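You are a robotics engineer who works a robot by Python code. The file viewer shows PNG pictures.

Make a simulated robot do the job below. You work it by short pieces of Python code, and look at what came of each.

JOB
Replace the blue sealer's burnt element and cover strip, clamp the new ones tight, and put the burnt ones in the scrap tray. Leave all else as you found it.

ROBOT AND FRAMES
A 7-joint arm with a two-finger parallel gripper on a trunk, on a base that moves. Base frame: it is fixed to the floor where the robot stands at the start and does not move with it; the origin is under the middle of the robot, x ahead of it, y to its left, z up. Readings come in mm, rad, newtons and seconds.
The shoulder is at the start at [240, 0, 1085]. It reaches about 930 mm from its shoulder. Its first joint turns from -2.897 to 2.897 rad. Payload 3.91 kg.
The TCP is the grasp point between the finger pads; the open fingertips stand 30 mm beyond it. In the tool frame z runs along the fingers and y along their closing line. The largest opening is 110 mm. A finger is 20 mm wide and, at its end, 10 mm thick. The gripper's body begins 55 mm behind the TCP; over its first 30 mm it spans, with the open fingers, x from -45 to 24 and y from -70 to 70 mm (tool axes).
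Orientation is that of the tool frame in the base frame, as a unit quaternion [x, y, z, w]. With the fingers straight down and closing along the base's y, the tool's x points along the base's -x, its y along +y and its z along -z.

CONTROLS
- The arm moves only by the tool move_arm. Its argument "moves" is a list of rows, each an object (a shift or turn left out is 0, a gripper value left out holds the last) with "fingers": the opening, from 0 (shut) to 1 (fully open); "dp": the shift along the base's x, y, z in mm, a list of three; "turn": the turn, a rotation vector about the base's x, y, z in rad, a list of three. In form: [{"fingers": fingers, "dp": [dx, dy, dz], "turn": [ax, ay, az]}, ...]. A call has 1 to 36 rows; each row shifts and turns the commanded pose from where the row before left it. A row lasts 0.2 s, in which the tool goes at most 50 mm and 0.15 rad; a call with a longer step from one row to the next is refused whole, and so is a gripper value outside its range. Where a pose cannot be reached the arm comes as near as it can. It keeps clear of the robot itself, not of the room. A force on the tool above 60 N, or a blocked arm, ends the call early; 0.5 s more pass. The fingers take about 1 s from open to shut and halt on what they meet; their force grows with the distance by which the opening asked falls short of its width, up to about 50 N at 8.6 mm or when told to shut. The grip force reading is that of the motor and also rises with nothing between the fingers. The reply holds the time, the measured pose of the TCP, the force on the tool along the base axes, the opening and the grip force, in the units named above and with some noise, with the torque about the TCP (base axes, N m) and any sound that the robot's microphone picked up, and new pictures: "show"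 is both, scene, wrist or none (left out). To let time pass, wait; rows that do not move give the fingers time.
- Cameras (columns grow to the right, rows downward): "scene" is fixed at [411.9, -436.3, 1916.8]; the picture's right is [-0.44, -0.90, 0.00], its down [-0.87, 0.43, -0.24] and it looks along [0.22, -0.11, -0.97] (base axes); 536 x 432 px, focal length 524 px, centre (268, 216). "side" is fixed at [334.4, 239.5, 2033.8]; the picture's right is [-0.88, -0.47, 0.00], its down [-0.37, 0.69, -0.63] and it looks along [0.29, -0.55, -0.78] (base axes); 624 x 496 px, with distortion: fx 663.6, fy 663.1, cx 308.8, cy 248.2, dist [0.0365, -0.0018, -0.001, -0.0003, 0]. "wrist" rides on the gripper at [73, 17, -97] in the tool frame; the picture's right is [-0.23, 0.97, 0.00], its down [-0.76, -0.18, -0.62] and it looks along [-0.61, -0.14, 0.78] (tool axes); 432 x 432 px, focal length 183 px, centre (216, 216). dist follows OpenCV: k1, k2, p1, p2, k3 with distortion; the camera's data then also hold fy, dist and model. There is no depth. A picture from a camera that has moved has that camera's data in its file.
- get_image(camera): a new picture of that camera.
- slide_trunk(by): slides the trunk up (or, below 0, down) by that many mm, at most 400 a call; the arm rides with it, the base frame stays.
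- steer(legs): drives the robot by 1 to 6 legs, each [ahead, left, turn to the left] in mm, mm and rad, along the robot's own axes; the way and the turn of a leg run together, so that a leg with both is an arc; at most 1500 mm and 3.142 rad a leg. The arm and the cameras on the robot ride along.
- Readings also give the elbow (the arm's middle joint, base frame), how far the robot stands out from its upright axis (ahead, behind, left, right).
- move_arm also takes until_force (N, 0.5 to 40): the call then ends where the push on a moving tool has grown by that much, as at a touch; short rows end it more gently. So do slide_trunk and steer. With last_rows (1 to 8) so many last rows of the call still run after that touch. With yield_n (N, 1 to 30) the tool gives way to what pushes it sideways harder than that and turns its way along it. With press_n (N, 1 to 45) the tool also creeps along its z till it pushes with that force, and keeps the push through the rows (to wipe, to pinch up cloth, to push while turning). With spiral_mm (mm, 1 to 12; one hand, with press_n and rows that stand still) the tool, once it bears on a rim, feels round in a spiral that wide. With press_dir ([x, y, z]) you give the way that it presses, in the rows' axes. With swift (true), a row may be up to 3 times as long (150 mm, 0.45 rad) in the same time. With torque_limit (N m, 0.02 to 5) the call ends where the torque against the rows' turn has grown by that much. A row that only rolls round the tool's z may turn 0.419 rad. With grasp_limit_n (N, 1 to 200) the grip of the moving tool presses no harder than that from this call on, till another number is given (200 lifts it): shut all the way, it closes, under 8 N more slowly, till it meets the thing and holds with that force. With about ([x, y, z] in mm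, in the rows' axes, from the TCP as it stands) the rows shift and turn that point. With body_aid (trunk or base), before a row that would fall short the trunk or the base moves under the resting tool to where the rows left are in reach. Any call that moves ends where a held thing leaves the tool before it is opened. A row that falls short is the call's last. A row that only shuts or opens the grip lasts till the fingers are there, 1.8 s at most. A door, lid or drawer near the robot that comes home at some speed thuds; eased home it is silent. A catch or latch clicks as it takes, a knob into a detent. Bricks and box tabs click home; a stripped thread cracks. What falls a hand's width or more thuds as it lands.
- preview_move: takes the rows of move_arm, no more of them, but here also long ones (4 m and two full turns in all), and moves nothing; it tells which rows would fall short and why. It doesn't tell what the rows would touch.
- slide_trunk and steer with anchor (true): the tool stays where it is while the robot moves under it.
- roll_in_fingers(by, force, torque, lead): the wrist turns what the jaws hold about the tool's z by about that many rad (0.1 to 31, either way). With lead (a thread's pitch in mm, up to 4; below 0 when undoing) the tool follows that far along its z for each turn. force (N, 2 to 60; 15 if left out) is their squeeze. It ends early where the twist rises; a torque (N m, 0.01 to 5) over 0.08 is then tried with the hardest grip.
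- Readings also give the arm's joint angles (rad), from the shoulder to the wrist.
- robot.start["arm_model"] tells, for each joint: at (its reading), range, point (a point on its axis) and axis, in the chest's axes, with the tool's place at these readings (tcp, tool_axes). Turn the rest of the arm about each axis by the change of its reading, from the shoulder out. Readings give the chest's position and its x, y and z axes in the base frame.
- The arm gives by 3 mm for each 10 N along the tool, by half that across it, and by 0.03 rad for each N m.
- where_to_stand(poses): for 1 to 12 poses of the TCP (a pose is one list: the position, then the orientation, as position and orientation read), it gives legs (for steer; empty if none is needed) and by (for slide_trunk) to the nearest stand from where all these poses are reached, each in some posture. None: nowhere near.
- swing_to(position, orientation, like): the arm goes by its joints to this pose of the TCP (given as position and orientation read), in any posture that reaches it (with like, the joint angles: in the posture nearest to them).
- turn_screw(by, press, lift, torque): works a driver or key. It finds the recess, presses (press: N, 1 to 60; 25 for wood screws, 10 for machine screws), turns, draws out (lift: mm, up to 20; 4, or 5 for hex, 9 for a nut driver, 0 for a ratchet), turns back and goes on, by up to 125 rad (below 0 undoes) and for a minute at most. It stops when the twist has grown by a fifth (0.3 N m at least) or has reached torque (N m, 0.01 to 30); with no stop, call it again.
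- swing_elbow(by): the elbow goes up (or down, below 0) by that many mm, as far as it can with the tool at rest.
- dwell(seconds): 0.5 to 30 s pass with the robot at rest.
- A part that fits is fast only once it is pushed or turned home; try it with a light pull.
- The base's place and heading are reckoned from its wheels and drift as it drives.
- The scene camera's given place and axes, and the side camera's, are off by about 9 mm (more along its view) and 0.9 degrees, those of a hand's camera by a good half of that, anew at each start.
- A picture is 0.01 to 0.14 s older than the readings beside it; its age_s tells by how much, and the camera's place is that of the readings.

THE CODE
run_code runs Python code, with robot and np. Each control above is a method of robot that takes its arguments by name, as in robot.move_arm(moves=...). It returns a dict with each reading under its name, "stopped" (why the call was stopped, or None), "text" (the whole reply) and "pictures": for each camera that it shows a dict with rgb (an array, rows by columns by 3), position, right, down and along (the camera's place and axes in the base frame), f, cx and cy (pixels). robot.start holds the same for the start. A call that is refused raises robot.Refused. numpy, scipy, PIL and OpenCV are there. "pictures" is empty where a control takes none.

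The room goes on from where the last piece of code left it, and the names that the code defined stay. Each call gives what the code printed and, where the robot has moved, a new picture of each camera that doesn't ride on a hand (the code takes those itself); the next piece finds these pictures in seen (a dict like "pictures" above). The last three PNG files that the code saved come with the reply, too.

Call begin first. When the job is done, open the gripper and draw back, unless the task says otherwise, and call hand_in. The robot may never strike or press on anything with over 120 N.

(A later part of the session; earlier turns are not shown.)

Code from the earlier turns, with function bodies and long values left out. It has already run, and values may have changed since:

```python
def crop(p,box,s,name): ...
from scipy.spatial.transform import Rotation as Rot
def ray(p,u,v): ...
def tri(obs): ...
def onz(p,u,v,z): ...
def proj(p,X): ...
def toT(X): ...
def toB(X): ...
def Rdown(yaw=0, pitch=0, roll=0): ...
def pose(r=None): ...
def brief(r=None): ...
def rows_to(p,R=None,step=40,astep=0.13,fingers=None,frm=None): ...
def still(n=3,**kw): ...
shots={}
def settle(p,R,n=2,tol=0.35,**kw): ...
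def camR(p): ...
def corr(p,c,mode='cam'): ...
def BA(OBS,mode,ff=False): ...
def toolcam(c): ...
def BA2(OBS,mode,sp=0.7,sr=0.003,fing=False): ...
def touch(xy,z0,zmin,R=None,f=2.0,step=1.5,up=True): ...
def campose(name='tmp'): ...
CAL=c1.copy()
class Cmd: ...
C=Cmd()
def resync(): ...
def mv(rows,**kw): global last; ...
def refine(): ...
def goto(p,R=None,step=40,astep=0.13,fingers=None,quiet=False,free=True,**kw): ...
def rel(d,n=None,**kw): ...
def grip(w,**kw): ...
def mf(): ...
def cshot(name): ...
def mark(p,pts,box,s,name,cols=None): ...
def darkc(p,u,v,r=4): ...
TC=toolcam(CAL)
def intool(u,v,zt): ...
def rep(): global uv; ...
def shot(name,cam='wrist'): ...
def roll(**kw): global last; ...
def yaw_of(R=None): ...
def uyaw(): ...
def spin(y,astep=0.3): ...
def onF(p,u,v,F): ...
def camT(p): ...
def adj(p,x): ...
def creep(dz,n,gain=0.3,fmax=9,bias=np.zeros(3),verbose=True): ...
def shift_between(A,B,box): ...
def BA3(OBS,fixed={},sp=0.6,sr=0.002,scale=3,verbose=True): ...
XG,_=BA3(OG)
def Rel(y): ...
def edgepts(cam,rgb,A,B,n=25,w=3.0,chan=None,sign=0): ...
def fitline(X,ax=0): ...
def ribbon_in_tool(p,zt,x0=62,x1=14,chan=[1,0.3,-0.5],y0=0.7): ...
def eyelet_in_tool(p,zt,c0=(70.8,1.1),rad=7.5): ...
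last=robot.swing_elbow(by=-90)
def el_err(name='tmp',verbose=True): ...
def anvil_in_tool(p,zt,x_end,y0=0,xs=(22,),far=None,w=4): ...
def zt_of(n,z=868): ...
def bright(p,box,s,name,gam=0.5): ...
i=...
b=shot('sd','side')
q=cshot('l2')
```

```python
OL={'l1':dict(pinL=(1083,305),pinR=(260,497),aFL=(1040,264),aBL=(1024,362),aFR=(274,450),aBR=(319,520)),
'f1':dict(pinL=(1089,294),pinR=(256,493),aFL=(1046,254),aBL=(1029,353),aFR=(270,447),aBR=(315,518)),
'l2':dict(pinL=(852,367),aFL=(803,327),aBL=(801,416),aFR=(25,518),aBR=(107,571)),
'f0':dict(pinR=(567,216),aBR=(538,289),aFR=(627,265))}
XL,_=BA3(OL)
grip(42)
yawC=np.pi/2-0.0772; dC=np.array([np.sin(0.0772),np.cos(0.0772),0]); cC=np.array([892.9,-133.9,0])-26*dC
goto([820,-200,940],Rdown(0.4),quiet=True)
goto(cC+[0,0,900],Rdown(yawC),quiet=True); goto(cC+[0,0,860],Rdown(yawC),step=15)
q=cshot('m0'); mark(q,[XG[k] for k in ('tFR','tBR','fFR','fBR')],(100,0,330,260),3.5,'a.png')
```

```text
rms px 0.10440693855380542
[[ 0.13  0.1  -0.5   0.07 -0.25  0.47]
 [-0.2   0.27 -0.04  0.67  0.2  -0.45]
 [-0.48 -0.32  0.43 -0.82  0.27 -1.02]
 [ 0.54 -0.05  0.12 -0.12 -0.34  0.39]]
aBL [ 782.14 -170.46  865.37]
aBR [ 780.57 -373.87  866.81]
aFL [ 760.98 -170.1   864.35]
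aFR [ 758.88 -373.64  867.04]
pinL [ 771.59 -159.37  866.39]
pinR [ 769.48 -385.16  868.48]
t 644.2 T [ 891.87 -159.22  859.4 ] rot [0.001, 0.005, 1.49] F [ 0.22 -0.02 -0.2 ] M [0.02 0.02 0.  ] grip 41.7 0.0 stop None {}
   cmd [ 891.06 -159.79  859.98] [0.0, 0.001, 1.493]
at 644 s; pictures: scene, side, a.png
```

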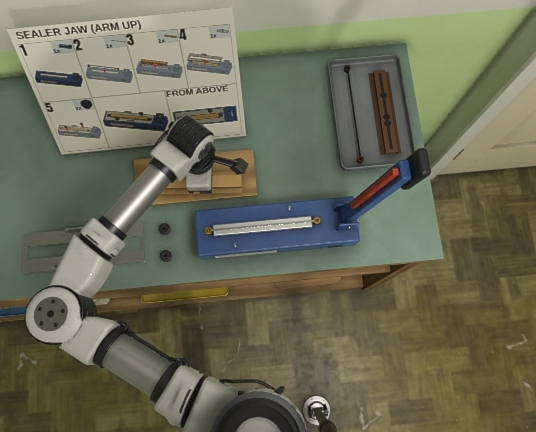

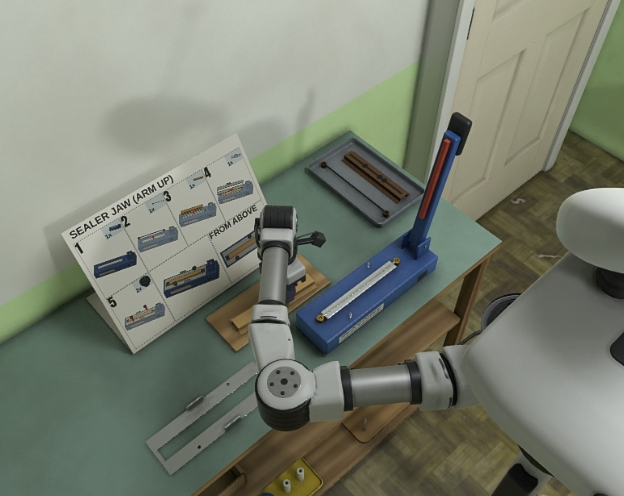

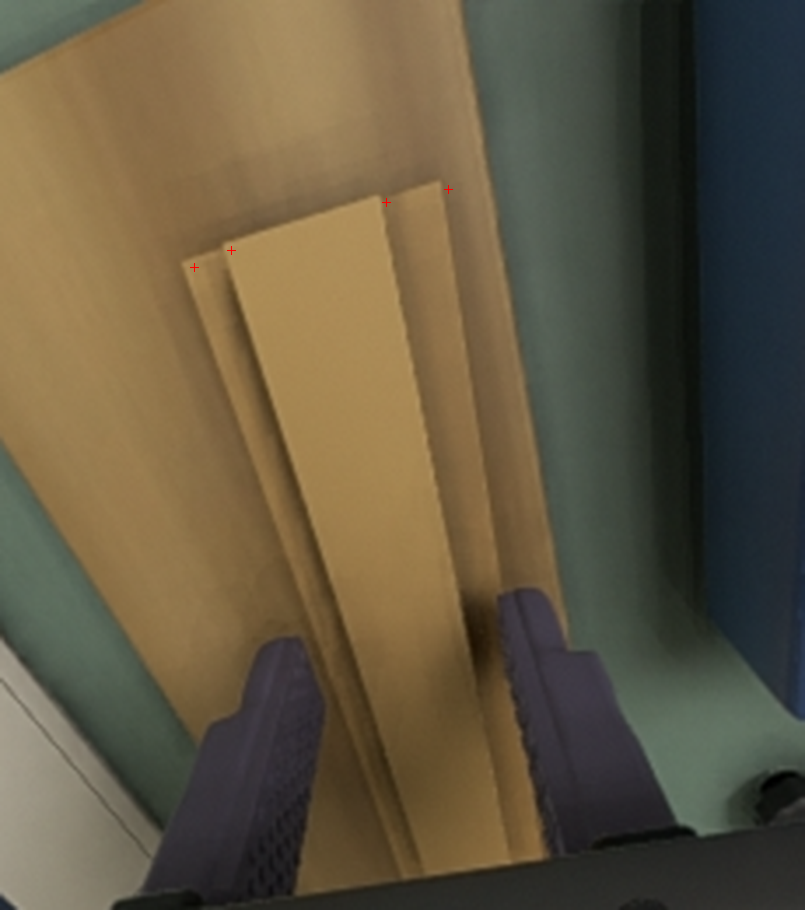

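```python
goto(cC+[0.6,0,842.3],Rdown(yawC),step=2,until_force=2.5)
qa=cshot('m1')
grip(0,grasp_limit_n=14); still(3); brief(); print(mf())
qb=cshot('m2'); mark(qb,[],(100,0,330,260),3.5,'a.png'); print(qa['tcp2'],qb['tcp2'],qb['tcp'])
creep(2.5,3,fmax=4)
qb=cshot('m3'); mark(qb,[],(100,0,330,260),3.5,'b.png')
```

```text
t 646.9 T [ 891.83 -159.67  840.7 ] rot [0.001, 0.005, 1.49] F [-0.2   0.24 -0.2 ] M [0.04 0.01 0.  ] grip 41.7 0.1 stop None {}
   cmd [ 891.55 -159.83  842.14] [0.0, 0.001, 1.493]
t 649.9 T [ 891.83 -159.67  840.7 ] rot [0.001, 0.005, 1.49] F [-0.24  0.34  0.2 ] M [-0.03 -0.01  0.03] grip 26.5 12.9 stop None {}
[-0.09 -0.06  0.16]
[ 892.01 -160.02  841.35] [ 891.94 -160.06  841.45] [ 891.83 -159.67  840.7 ]
[0.11 0.15 0.28] [ 0.03 -0.01  0.02] [ 891. -160.  844.] 26.5
[-0.14  0.03 -0.02] [-0.02  0.   -0.03] [ 891.13 -160.06  847.  ] 26.5
[ 0.01 -0.3  -0.03] [-0.01  0.01 -0.04] [ 891.19 -158.31  847.6 ] 26.5
at 655 s; pictures: scene, side, a.png, b.png
```

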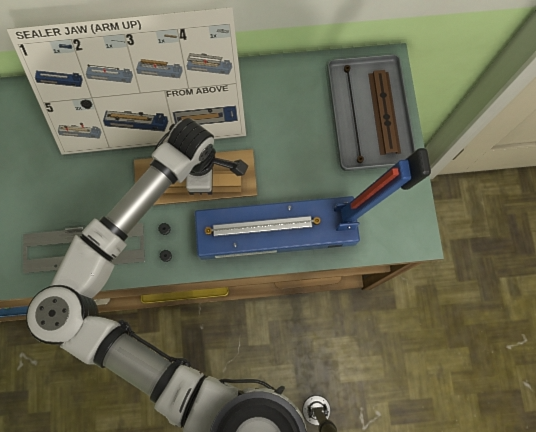

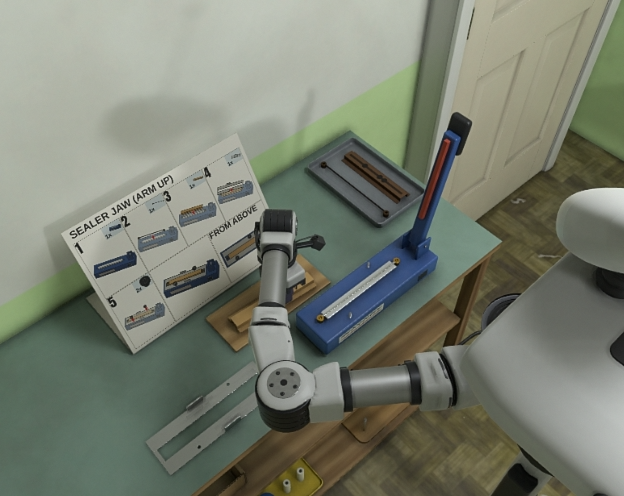

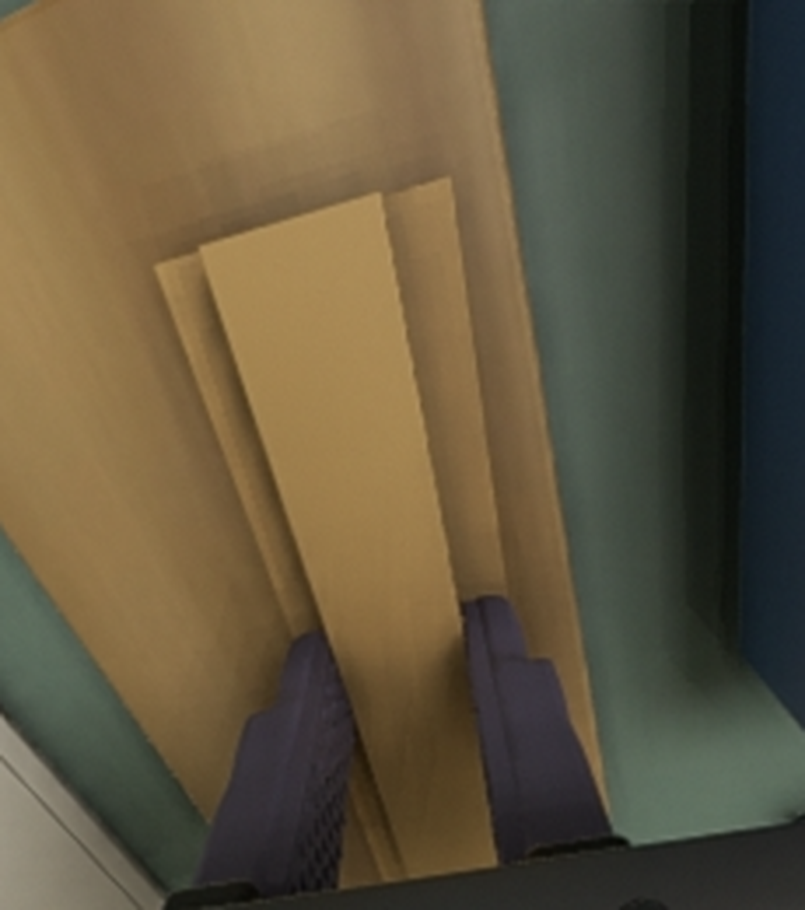

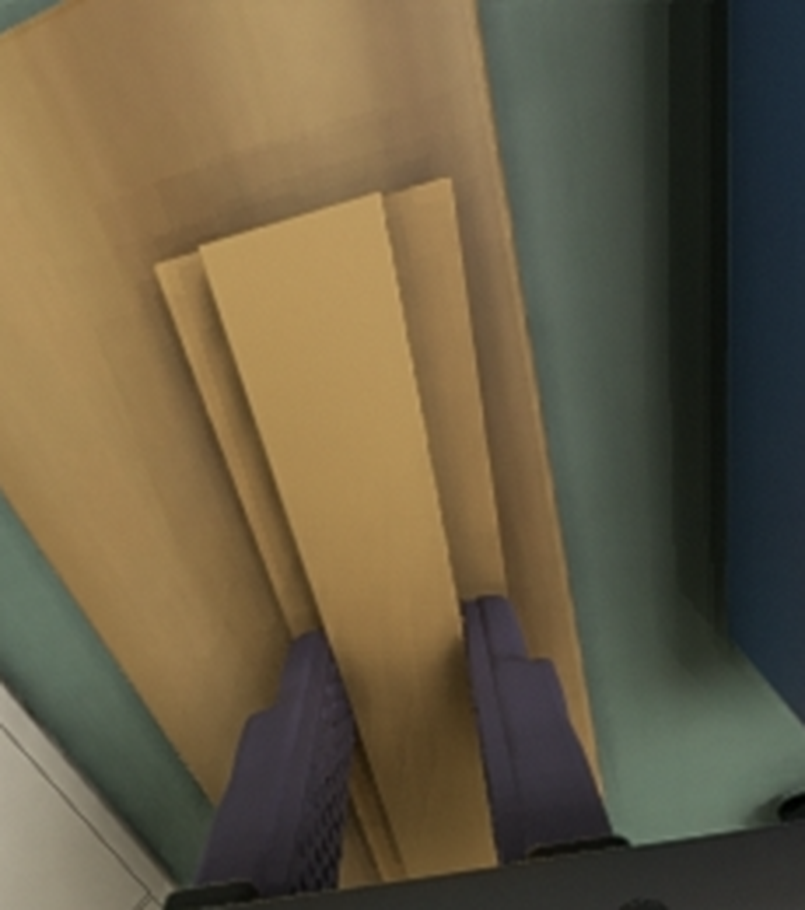

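```python
Rg=Rot.concatenate([corr(shots[n],CAL)['R2'] for n in ('m1','m2')]+[shots[n]['R'] for n in ('m1','m2')]).mean(); yg=yaw_of(Rg)
print('tilt',np.round((Rg*Rdown(yg).inv()).as_rotvec(),4).tolist())
print([intool(100+u/3.5,v/3.5,z) for u,v,z in ((199,246,19.8),(382,191,19.8),(154,266,31.7),(452,178,31.7))])
goto([891,-160,930],Rel(yawC),step=15,quiet=True)
goto([770,-298,930],Rel(np.pi/2),step=20,quiet=True)
goto([770,-298,908],Rel(np.pi/2),step=4,until_force=2)
q=cshot('n0'); mark(q,[],(100,0,330,260),3.5,'a.png')
def cover_in_tool(p):
    L=[]
    for sg in (-1,1):
        E=edgepts(TC,p['rgb'],[72,0.5+sg*23.5,31.8],[22,0.2+sg*23.5,31.8],chan=[1,0.3,-1],w=4,n=30)
        X=[onz(TC,u,v,31.8) for u,v in E]; c,sd_,n=fitline(X); L.append(c); print('  flange edge',sg,np.round(c,4).tolist(),round(sd_,2),n)
    return (L[0]+L[1])/2
cc=cover_in_tool(shots['n0']); print(np.round(cc,4).tolist())
zt=zt_of('n0',867.7); print(zt,eyelet_in_tool(shots['n0'],zt,c0=(86.8,0.8)))
```

```text
tilt [-0.0016, 0.0036, -0.0]
[array([ 75.71, -12.65,  19.8 ]), array([75.54, 14.48, 19.8 ]), array([ 75.7 , -23.68,  31.7 ]), array([75.27, 24.95, 31.7 ])]
t 662.2 T [ 771.17 -299.01  906.2 ] rot [0.004, 0.003, 1.57] F [ 0.89 -0.08 -0.3 ] M [-0.02  0.   -0.03] grip 26.5 12.6 stop None {}
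   cmd [ 770.07 -298.12  907.9 ] [0.002, 0.004, 1.571]
  flange edge -1 [0.0068, -24.4007] 0.04 29
  flange edge 1 [0.005, 24.5222] 0.03 30
[0.0059, 0.0607]
39.49703652392532 [86.56  0.53  7.21]
at 662 s; pictures: scene, side, a.png
```

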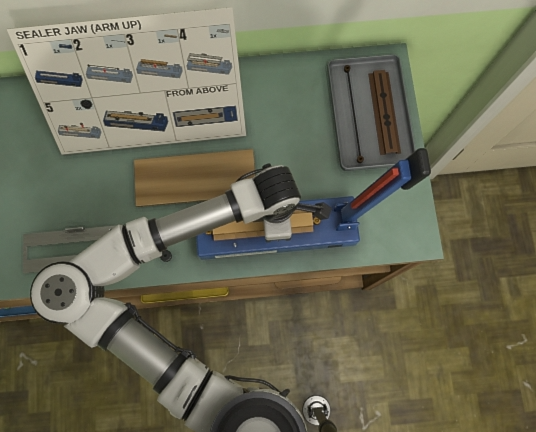

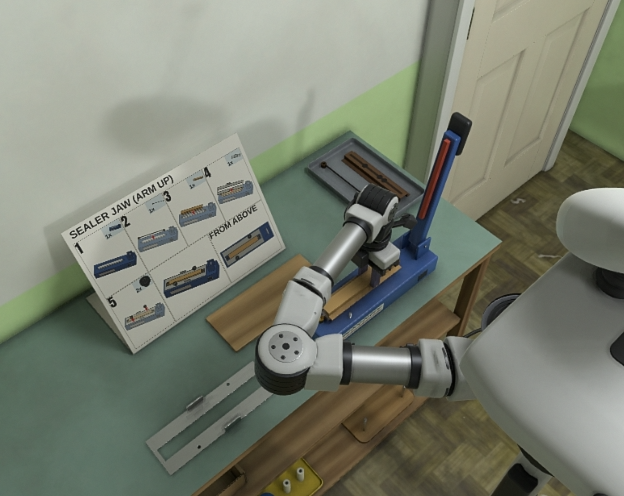

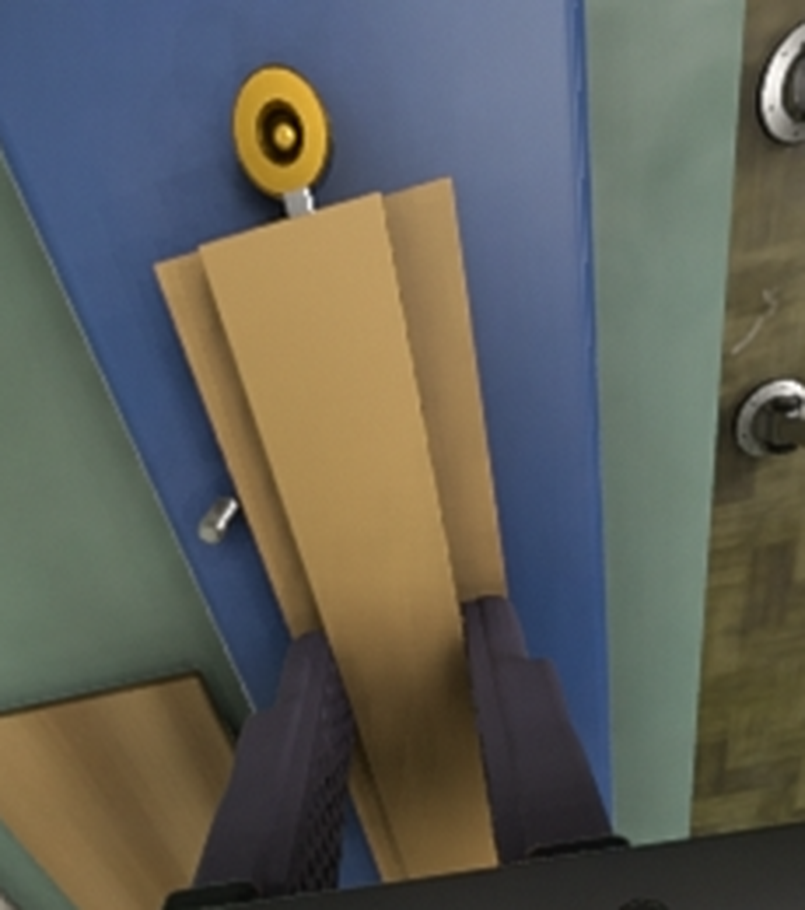

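```python
def body_in_tool(n,ztop=857.5):
    p=shots[n]; zt=zt_of(n,ztop-2); L=[]
    for y0 in (-50,50):
        E=edgepts(TC,p['rgb'],[85,y0,zt],[15,y0,zt],chan=[0,-1,1],w=5,n=40)
        X=[onz(TC,u,v,zt) for u,v in E]; c,sd_,k=fitline(X); L.append(c)
    return np.array(L)
for n in ('i3','j2','k3'):
    import io,contextlib
    with contextlib.redirect_stdout(io.StringIO()): c,xe=anvil_in_tool(shots[n],zt_of(n,866.5),59.3,xs=(14,))
    L=body_in_tool(n); print(n,np.round(L,4).tolist(),np.round(L.mean(0),4).tolist(),np.round(c,4).tolist())
L=body_in_tool('n0'); print(np.round(L,4).tolist(),np.round(L.mean(0),4).tolist(), 'pin',intool(100+284/3.5,133/3.5,zt))
```

```text
i3 [[0.0071, -48.0103], [0.0062, 48.8366]] [0.0066, 0.4132] [0.0081, -0.0663]
j2 [[0.0062, -48.5988], [0.0057, 49.1565]] [0.006, 0.2788] [0.007, -0.1749]
k3 [[0.0037, -47.3368], [0.0071, 49.4968]] [0.0054, 1.08] [0.0083, 0.583]
[[0.0041, -48.2588], [0.0045, 49.5274]] [0.0043, 0.6343] pin [86.62  1.09 39.5 ]
at 662 s; pictures: none, as the robot has not moved
```

```python
for i in range(16):
    f=toT(last.get('mean force',[0,0,0])); lat=np.where(np.abs(f[:2])>0.7,np.clip(f[:2]*0.4,-0.8,0.8),0)
    if i==0: lat=np.array([0,0.3])
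    mv([{'dp':toB([lat[0],lat[1],-1.6 if i<9 else -1.0]).tolist()}]+[{'dp':[0,0,0]}]*4); f=toT(last['mean force'])
    q=cshot('n1'); L=body_in_tool('n1').mean(0); e=eyelet_in_tool(shots['n1'],zt_of('n1',867.7),c0=(86.8,0.8))
    print(round(zt_of('n1',0),1),f,toT(last['ft_torque']),np.round(L+[0.0015,-0.48],4).tolist(),e)
    if f[2]>1.5 or np.abs(f[:2]).max()>3: break
mark(q,[],(100,0,330,260),3.5,'a.png')
```

```text
905.6 [-0.32 -0.32 -0.11] [ 0.   -0.03  0.02] [0.0056, 0.3102] [87.48  0.7   7.2 ]
904.1 [-0.07  0.08 -0.19] [0.01 0.   0.02] [0.0058, 0.2351] [87.52  0.61  7.22]
903.4 [-0.15  0.34 -0.3 ] [-0.03  0.02 -0.02] [0.0051, 1.2229] [87.46  1.63  7.24]
901.0 [-0.07  0.08  0.07] [0.01 0.01 0.05] [0.0053, 0.3829] [87.33  0.74  7.17]
899.5 [-0.09  0.07 -0.12] [ 0.01 -0.02 -0.01] [0.0053, 0.3229] [87.42  0.71  7.18]
897.8 [-0.03 -0.04 -0.4 ] [ 0.    0.   -0.05] [0.0053, -0.0354] [87.41  0.35  7.18]
896.3 [ 0.35 -0.53 -0.16] [-0.02 -0.03  0.03] [0.0059, -0.9675] [86.6  -0.55  7.21]
895.4 [ 0.04  0.28 -0.22] [-0.02 -0.02 -0.02] [0.0052, -0.9352] [87.71 -0.59  7.24]
893.6 [ 0.05  0.02 -0.21] [ 0.    0.   -0.01] [0.0052, -0.8369] [87.57 -0.47  7.22]
892.1 [-0.23  0.09  0.11] [-0.01 -0.01  0.01] [0.0051, 0.2083] [87.44  0.61  7.16]
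892.0 [ 0.07  0.14 -0.29] [ 0.03  0.   -0.03] [0.0051, 0.0398] [86.61  0.42  7.24]
890.7 [-0.04 -0.01 -0.22] [ 0.02 -0.02  0.01] [0.0053, 0.1331] [87.59  0.56  7.2 ]
890.3 [-0.33 -0.22 -0.07] [-0.   -0.02  0.01] [0.0049, 0.0843] [87.66  0.44  7.28]
889.2 [-0.14  0.45  4.28] [0.05 0.07 0.  ] [0.0054, 0.3131] [87.61  0.58  7.23]
at 678 s; pictures: scene, side, a.png
```

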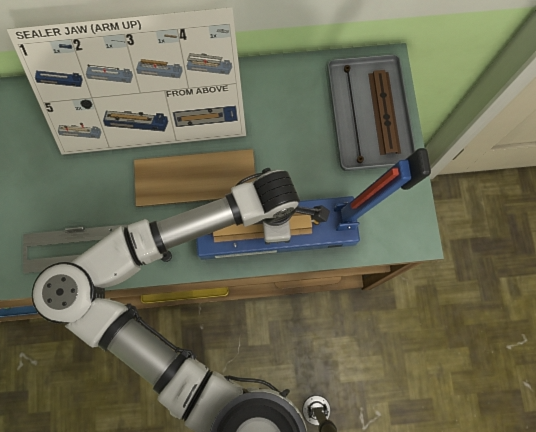

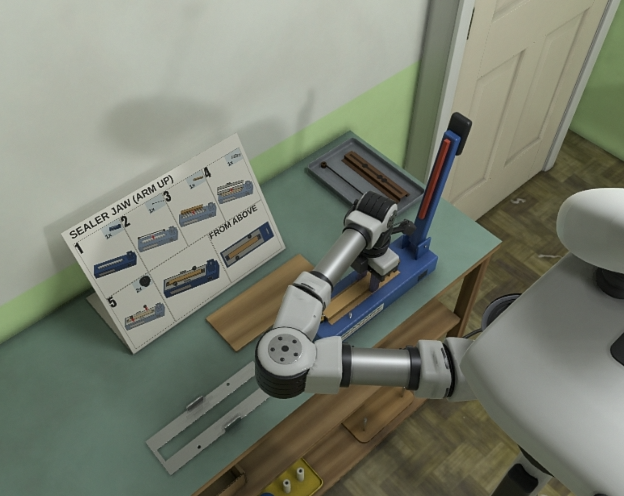

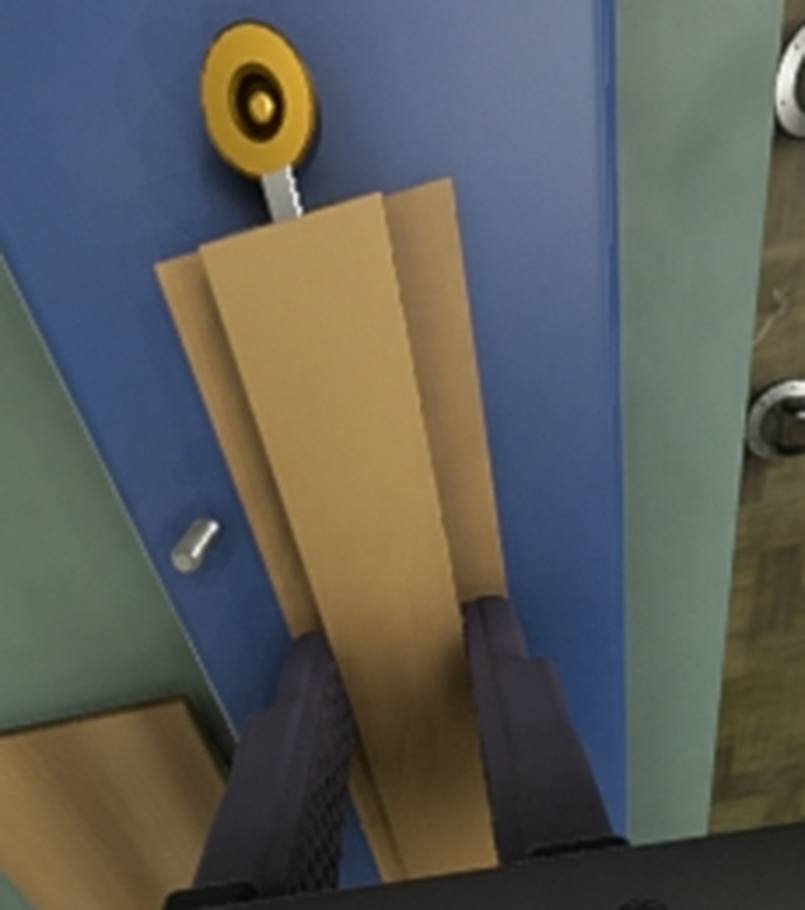

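```python
rel([0,0,0.9]); print(mf()); grip(40); q=cshot('n2')
goto(C.p+[0,0,45],Rdown(np.pi/2),step=8,quiet=True); grip(110)
goto([780,-275,940],Rdown(0.8),quiet=True); goto([790,-262,950],Rdown(0),quiet=True); q=cshot('n3'); mark(q,[],(0,0,432,290),3,'a.png')
goto([775,-100,950],Rdown(np.pi/2),quiet=True); goto([769.5,120.3,900],Rdown(np.pi/2),quiet=True); goto([769.5,120.3,860],Rdown(np.pi/2),step=15)
q=cshot('p0'); mark(q,[],(0,0,432,290),3,'b.png')
```

```text
[-1.25  0.39  2.85]
t 695.6 T [770.78 121.09 858.6 ] rot [-0.004, -0.005, 1.574] F [-0.35  0.08  0.1 ] M [-0.04  0.01 -0.02] grip 109.4 0.0 stop None {}
   cmd [769.67 120.42 859.98] [-0.001, -0.001, 1.571]
at 696 s; pictures: scene, side, a.png, b.png
```

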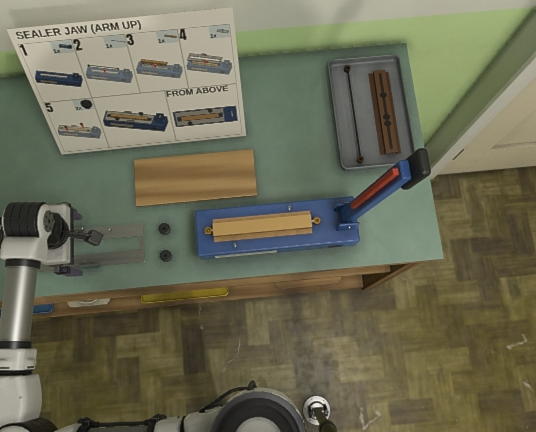

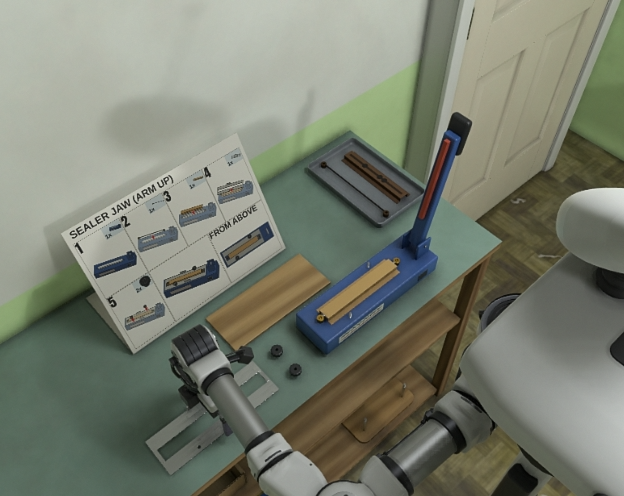

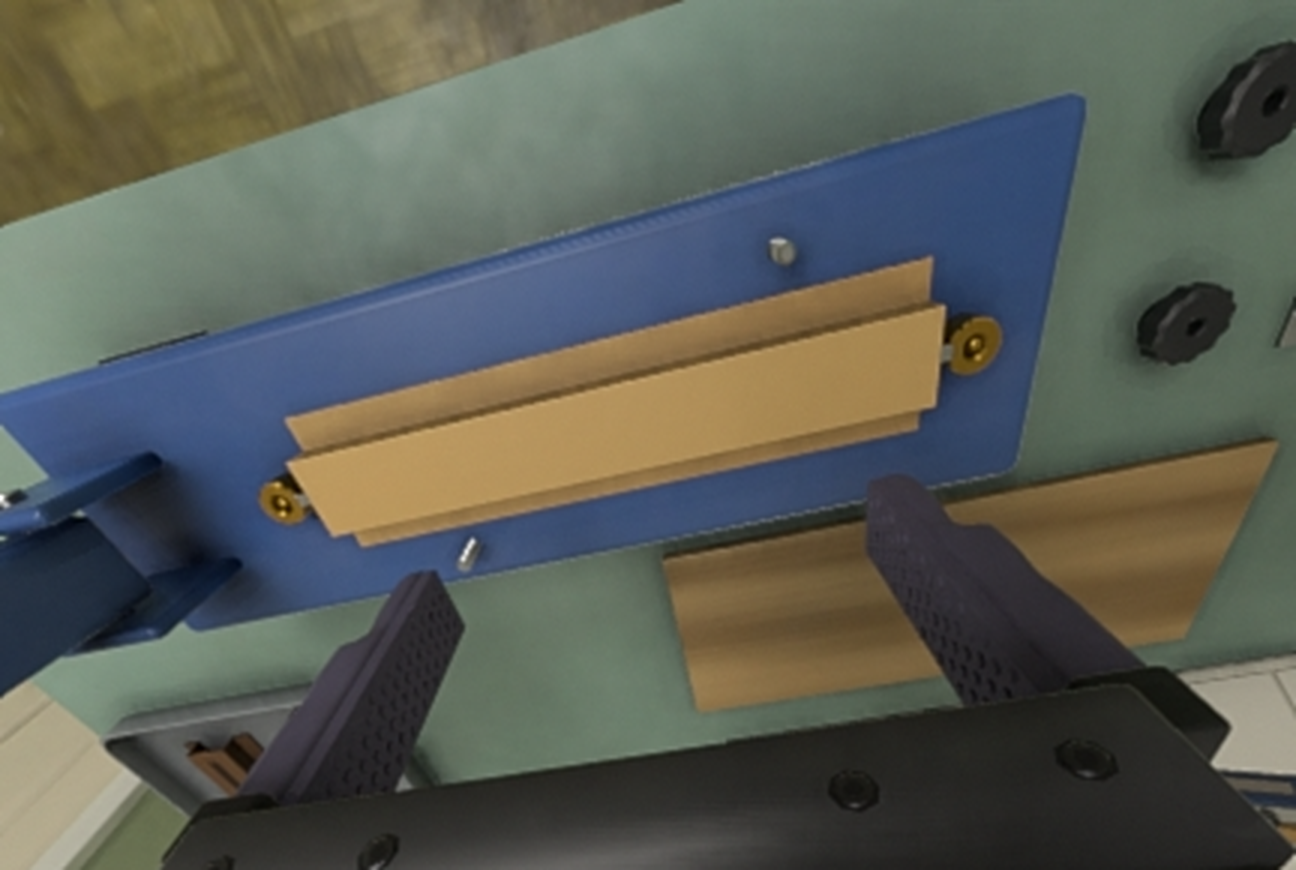

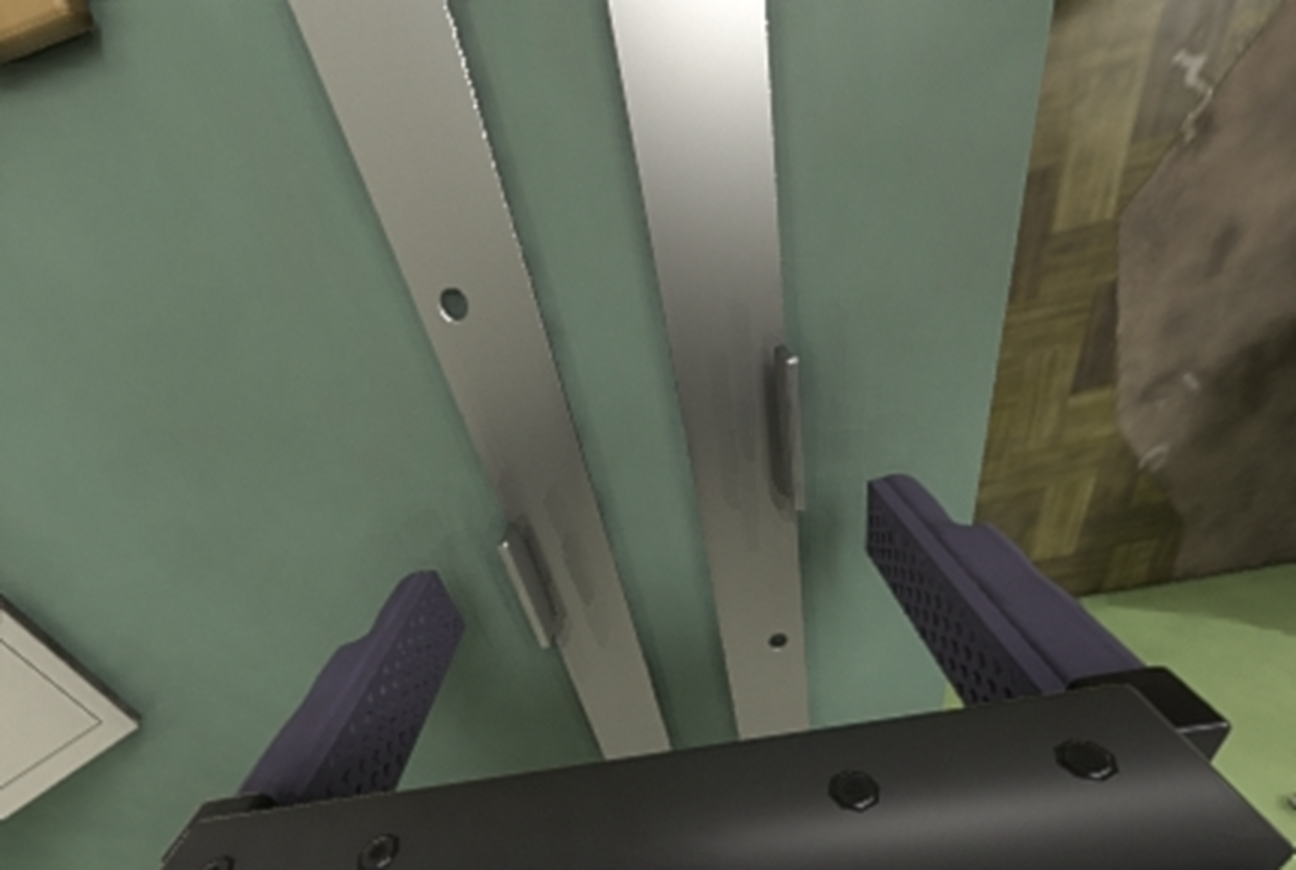

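```python
hr=[intool(425/3,333/3,33),intool(790/3,688/3,33)]; print(hr,np.linalg.norm(hr[0]-hr[1]))
zt=zt_of('p0',837.3-33); h=[intool(454/3,305/3,zt),intool(778.5/3,641/3,zt)]; print(zt,h,np.linalg.norm(h[0]-h[1]))
m=(h[0]+h[1])/2; print('centre in tool',m,'ref',(hr[0]+hr[1])/2,'angle',np.arctan2(*(h[0]-h[1])[[1,0]]),np.arctan2(*(hr[0]-hr[1])[[1,0]]))
grip(98)
q=corr(shots['p0'],CAL); cen=(q['tcp2']+q['tcp'])/2+q['R2'].apply(m); print(cen)
goto([cen[0],cen[1],837.5],Rdown(np.pi/2),step=3,until_force=3)
q=cshot('p1'); mark(q,[],(0,0,432,290),3,'a.png')
```

```text
[array([ 60.05, -33.59,  33.  ]), array([-58.8 ,  33.84,  33.  ])] 136.63818844390875
55.55863119224978 [array([ 62.36, -32.66,  55.56]), array([-57.13,  34.47,  55.56])] 137.0581269976427
centre in tool [ 2.61  0.91 55.56] ref [ 0.63  0.13 33.  ] angle -0.5118387890432194 -0.516096368173502
[770.35 118.48 804.3 ]
t 699.7 T [772.85 118.58 838.7 ] rot [0.004, 0.003, 1.574] F [ 0.04  0.45 -0.1 ] M [-0.01 -0.    0.01] grip 98.2 0.1 stop None {}
   cmd [770.64 118.47 837.69] [0.001, 0.0, 1.571]
at 700 s; pictures: scene, side, a.png
```

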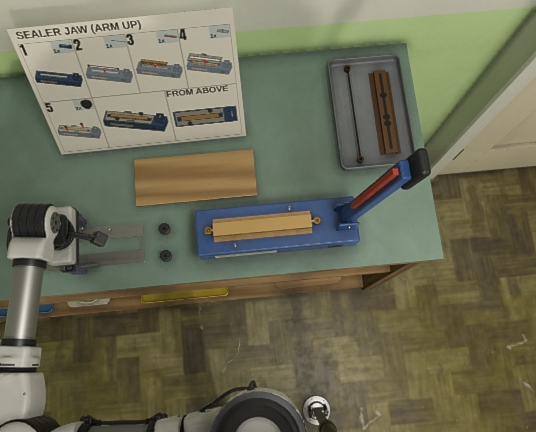

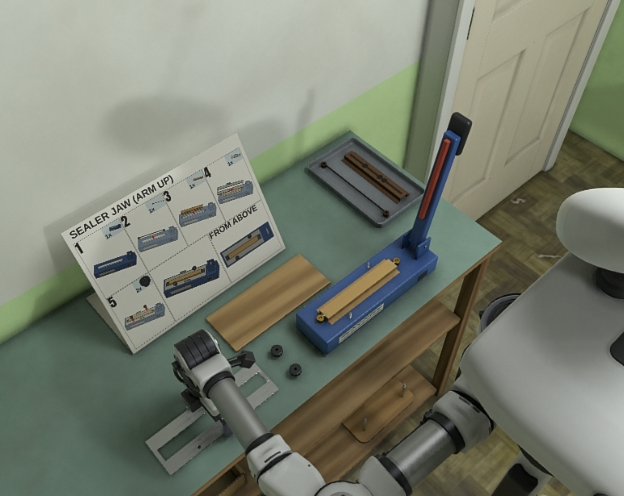

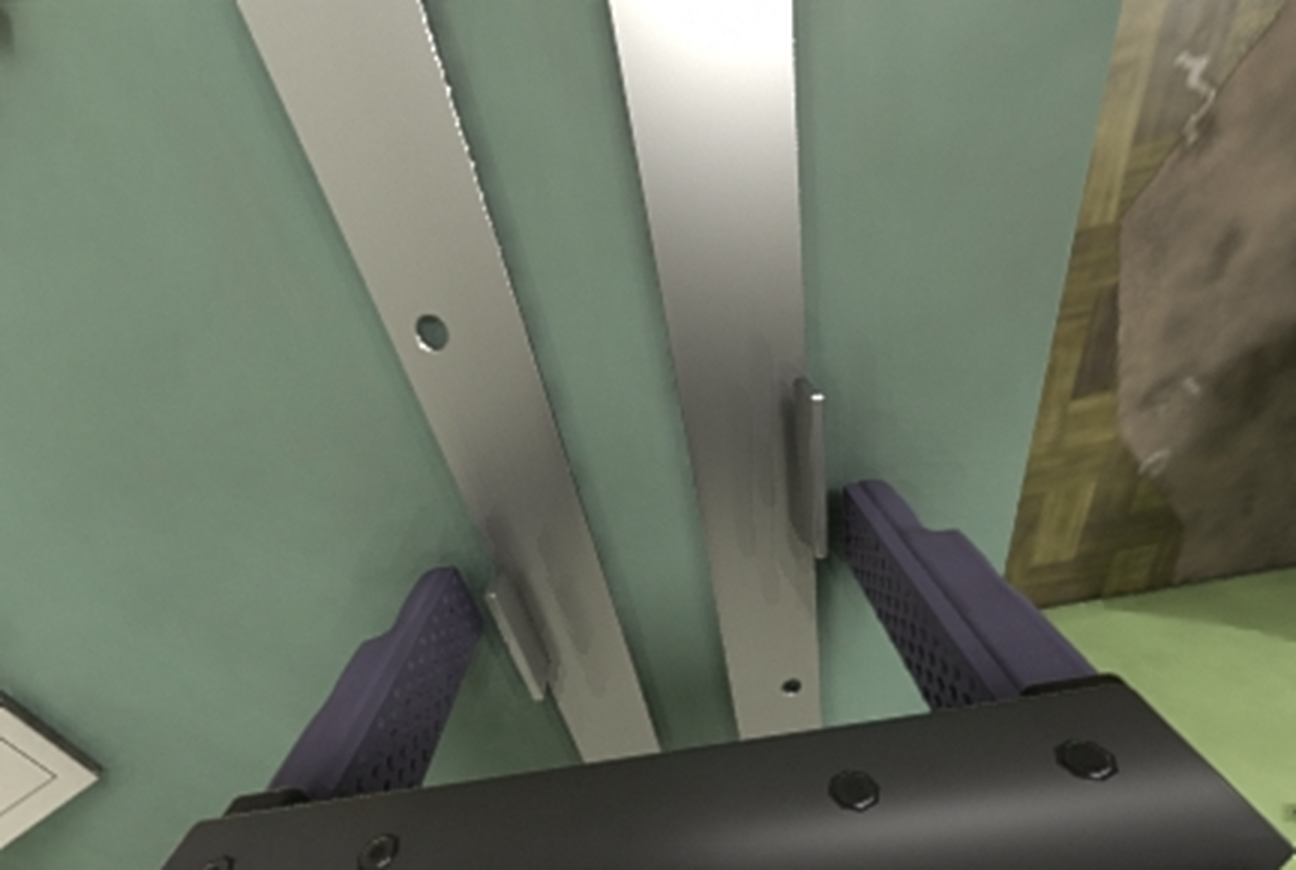

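```python
rel([-1.2,0,-0.5]); still(2); qa=cshot('p2')
grip(0,grasp_limit_n=22); still(3); brief(); print(mf()); qb=cshot('p3')
Rg=Rot.concatenate([corr(shots[n],CAL)['R2'] for n in ('p2','p3')]+[shots[n]['R'] for n in ('p2','p3')]).mean(); yg=yaw_of(Rg)
print('tilt',np.round((Rg*Rdown(yg).inv()).as_rotvec(),4).tolist(),yg,zt_of('p3',0))
rel([0,0,12],6); print(mf()); q=cshot('p4'); mark(q,[],(0,0,432,290),3,'a.png')
goto([770,118,945],Rel(np.pi/2),step=15,quiet=True)
goto([770.2,-272.3,945],Rel(np.pi/2),step=20,quiet=True)
goto([770.2,-272.3,930],Rel(np.pi/2),step=5)
q=cshot('p5'); mark(q,[],(0,0,432,290),3,'b.png')
```

```text
t 703.3 T [769.75 118.53 837.1 ] rot [0.004, 0.003, 1.573] F [0.17 0.39 0.8 ] M [-0.03  0.11 -0.01] grip 85.8 19.9 stop None {}
[-0.1  -0.05  0.16]
tilt [-0.0001, 0.0043, -0.0] 1.5715731060973899 837.3921423079207
[ 0.04 -0.13 -3.12]
t 715.0 T [ 770.49 -273.59  929.3 ] rot [0.004, 0.003, 1.574] F [-0.13  0.06 -3.7 ] M [ 0.01 -0.02  0.02] grip 85.8 20.2 stop None {}
   cmd [ 770.29 -272.39  929.94] [0.003, 0.003, 1.571]
at 715 s; pictures: scene, side, a.png, b.png
```

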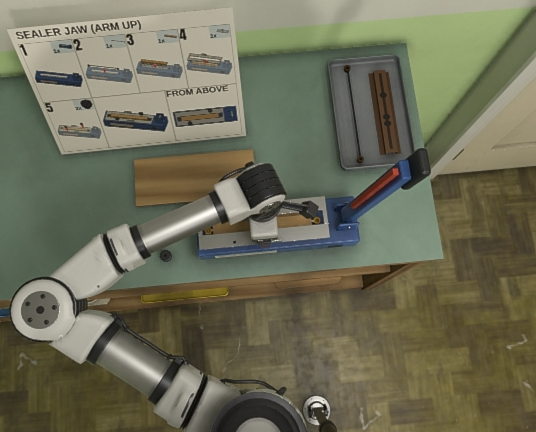

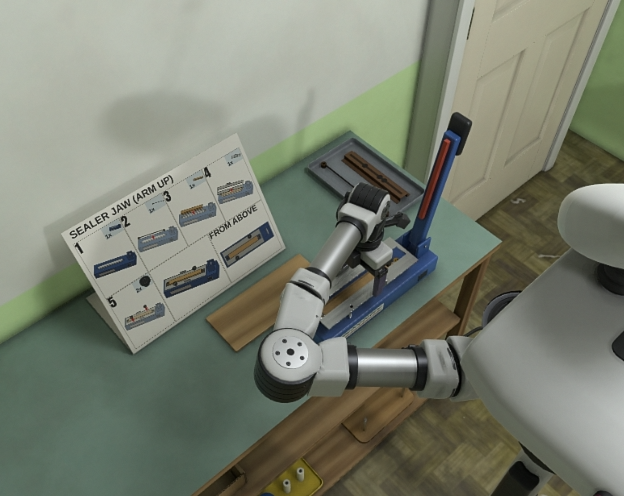

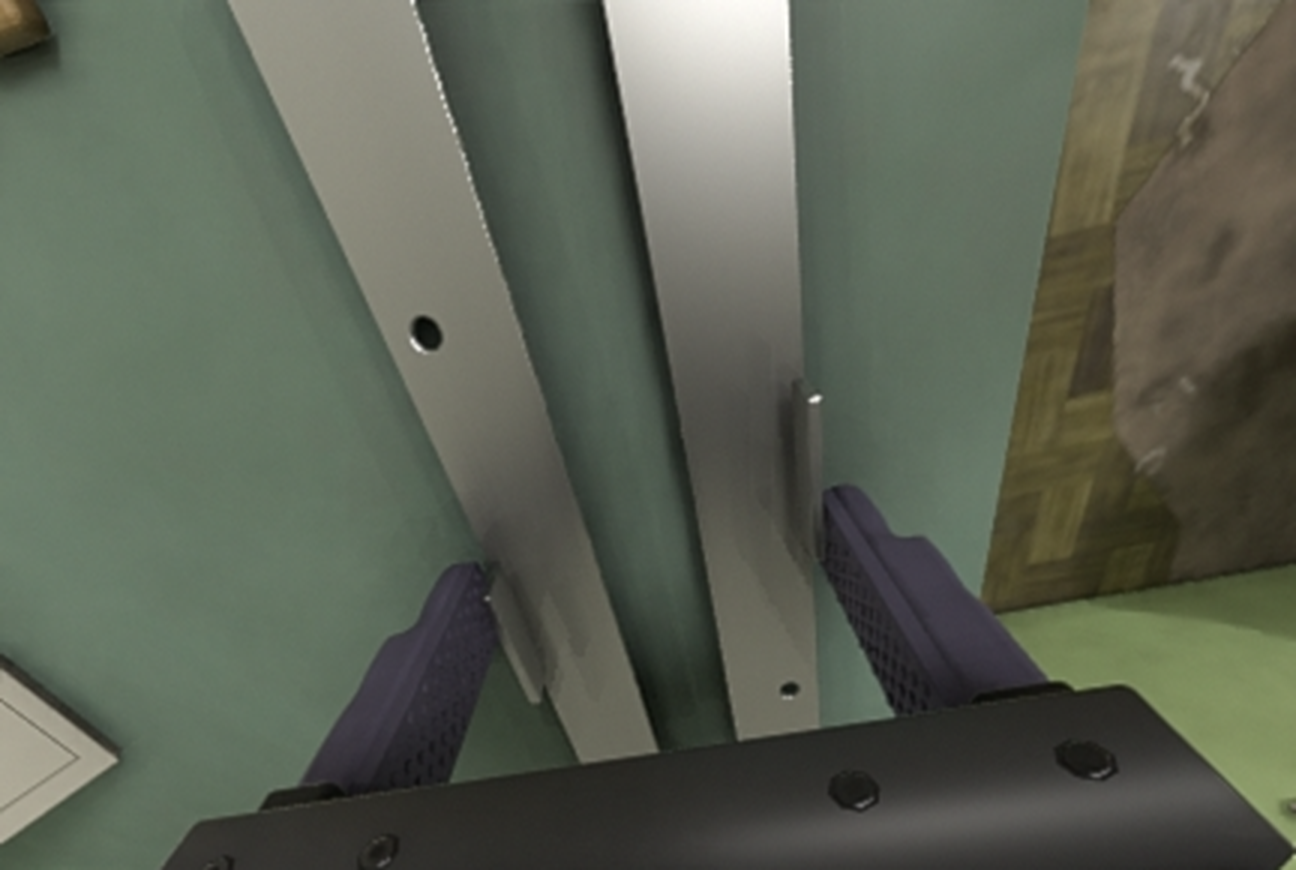

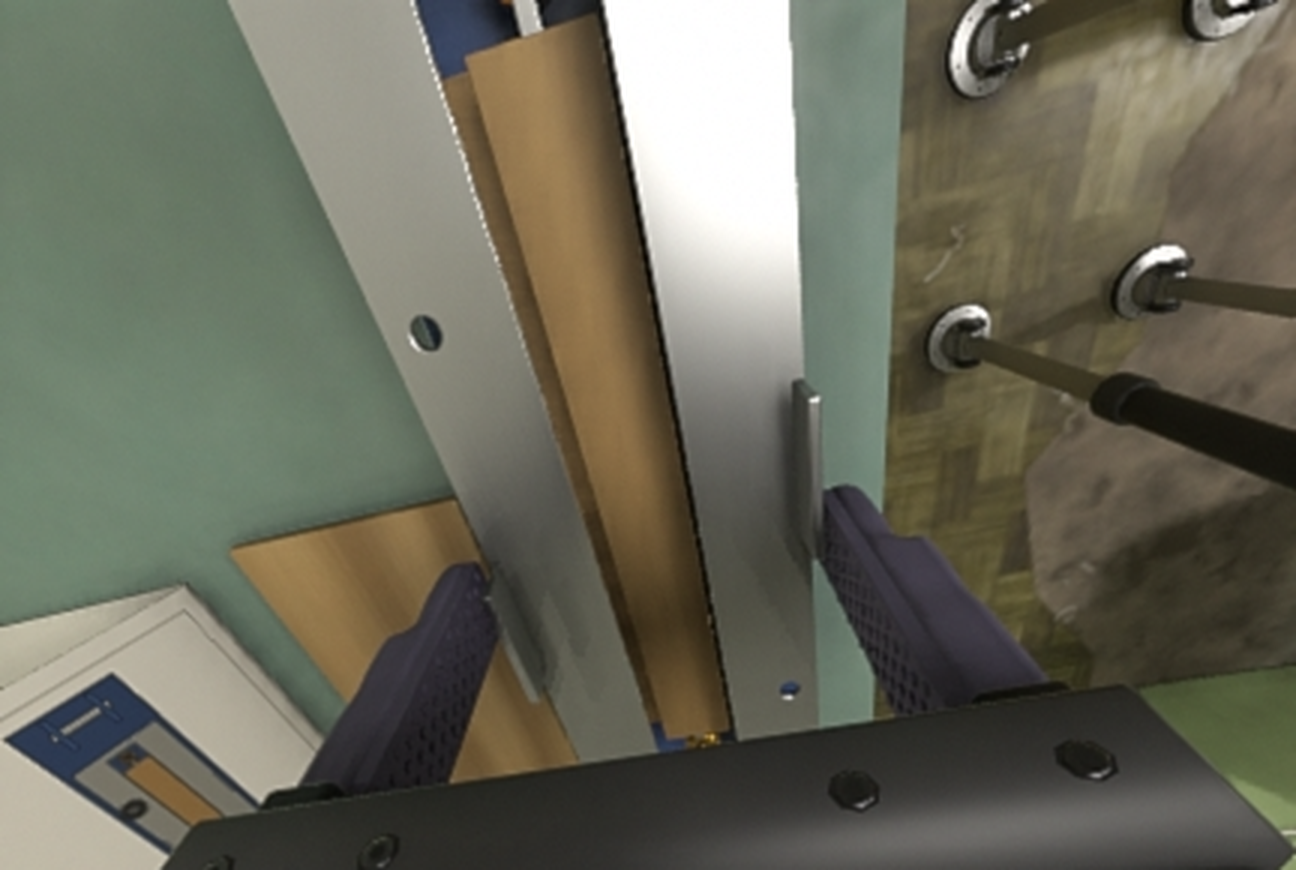

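```python
def line_tool(p,zt,y0,x0,x1,chan,w=3,n=40):
    E=edgepts(TC,p['rgb'],[x0,y0,zt],[x1,y0,zt],chan=chan,w=w,n=n); X=[onz(TC,u,v,zt) for u,v in E]; c,sd_,k=fitline(X); return c,sd_,k
p=shots['p4']; 
for y0 in (-43,-15,15,43): print('plate',y0,line_tool(p,33,y0,85,(25 if y0<-40 else (40 if y0>40 else -70)),[1,-1,0] if abs(y0)>20 else [1,0,0],w=3))
hp=[intool(426/3,333/3,33),intool(790/3,690/3,33)]; print('holes',hp,(hp[0]+hp[1])/2,np.arctan2(*(hp[0]-hp[1])[[1,0]])-np.arctan2(-34,60))
zt=zt_of('p5',869.4); cs=[intool(u/3,v/3,zt) for u,v in ((465,55),(666,738),(728,730),(530,30))]; print(zt,cs,(cs[0]+cs[1])/2)
print('cover back edge',line_tool(shots['p5'],zt,-13.3,95,-90,[1,0.5,0],w=2.5))
p=shots['plup1']; zt=zt_of('plup1',869.9); print('ref old cover',zt,line_tool(p,zt,-13.3,90,-60,[1,0.5,0],w=2.5),intool(438/3,14/3,zt))
```

```text
plate -43 (array([  0.  , -42.73]), np.float64(0.06591325351001245), np.int64(35))
plate -15 (array([  0.  , -13.89]), np.float64(0.07301035704916713), np.int64(36))
plate 15 (array([ 0.01, 14.73]), np.float64(0.05315072076856553), np.int64(39))
plate 43 (array([ 0.01, 42.92]), np.float64(0.06416133344114075), np.int64(38))
holes [array([ 60.  , -33.38,  33.  ]), array([-59.68,  33.78,  33.  ])] [ 0.16  0.2  33.  ] 0.004144069406848305
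60.12556072340294 [array([100.78, -13.44,  60.13]), array([-102.17,  -15.44,   60.13]), array([-103.24,   10.7 ,   60.13]), array([101.03,   0.28,  60.13])] [ -0.7  -14.44  60.13]
cover back edge (array([  0.01, -14.34]), np.float64(0.05248018101597122), np.int64(36))
ref old cover 44.87695934490034 (array([  0.  , -13.47]), np.float64(0.018745985734999894), np.int64(21)) [103.29 -13.06  44.88]
at 715 s; pictures: none, as the robot has not moved
```

```python
np.set_printoptions(precision=3)
p=shots['p4']
PW=np.mean([line_tool(p,33,y0,85,-70,[1,0,0],w=3)[0] for y0 in (-15,15)],0); print('window centre line',PW)
def plate_err(name='tmp'):
    q=cshot(name); zt=zt_of(name,869.4); c,sd_,k=line_tool(shots[name],zt,-13.4,88,-55,[1,0.5,0],w=2.5)
    d=c+[0,13.4]-PW; print('z',round(zt+869.4,1),'read',(q['tcp']+q['tcp2'])[:2]/2,'dslope,dy',d,round(sd_,2),k,'F',toT(last.get('mean force',last['contact_force'])),'M',toT(last['ft_torque'])); return d
plate_err()
goto([771.2,-272.2,920],Rel(np.pi/2-0.005),step=4,quiet=True); plate_err('p6')
goto([771.2,-272.2,911],Rel(np.pi/2-0.005),step=2,quiet=True,until_force=3); plate_err('p7')
mark(corr(shots['p7'],CAL),[],(60,0,330,270),3.5,'a.png'); bright(shots['p7'],(128,97,156,125),25,'b.png')
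```

```text
window centre line [0.005 0.422]
z 929.5 read [ 770.906 -273.044] dslope,dy [ 0.003 -1.384] 0.04 36 F [ 0.037 -0.093 -3.54 ] M [ 0.007 -0.019  0.02 ]
z 920.1 read [ 770.203 -275.344] dslope,dy [-0.005 -0.948] 0.04 37 F [-0.15   0.134 -3.37 ] M [ 0.019  0.007 -0.01 ]
z 911.8 read [ 772.09  -272.831] dslope,dy [-0.004  0.047] 0.02 26 F [-0.134 -0.096 -3.6  ] M [-0.028 -0.011  0.02 ]
at 718 s; pictures: scene, side, a.png, b.png
```

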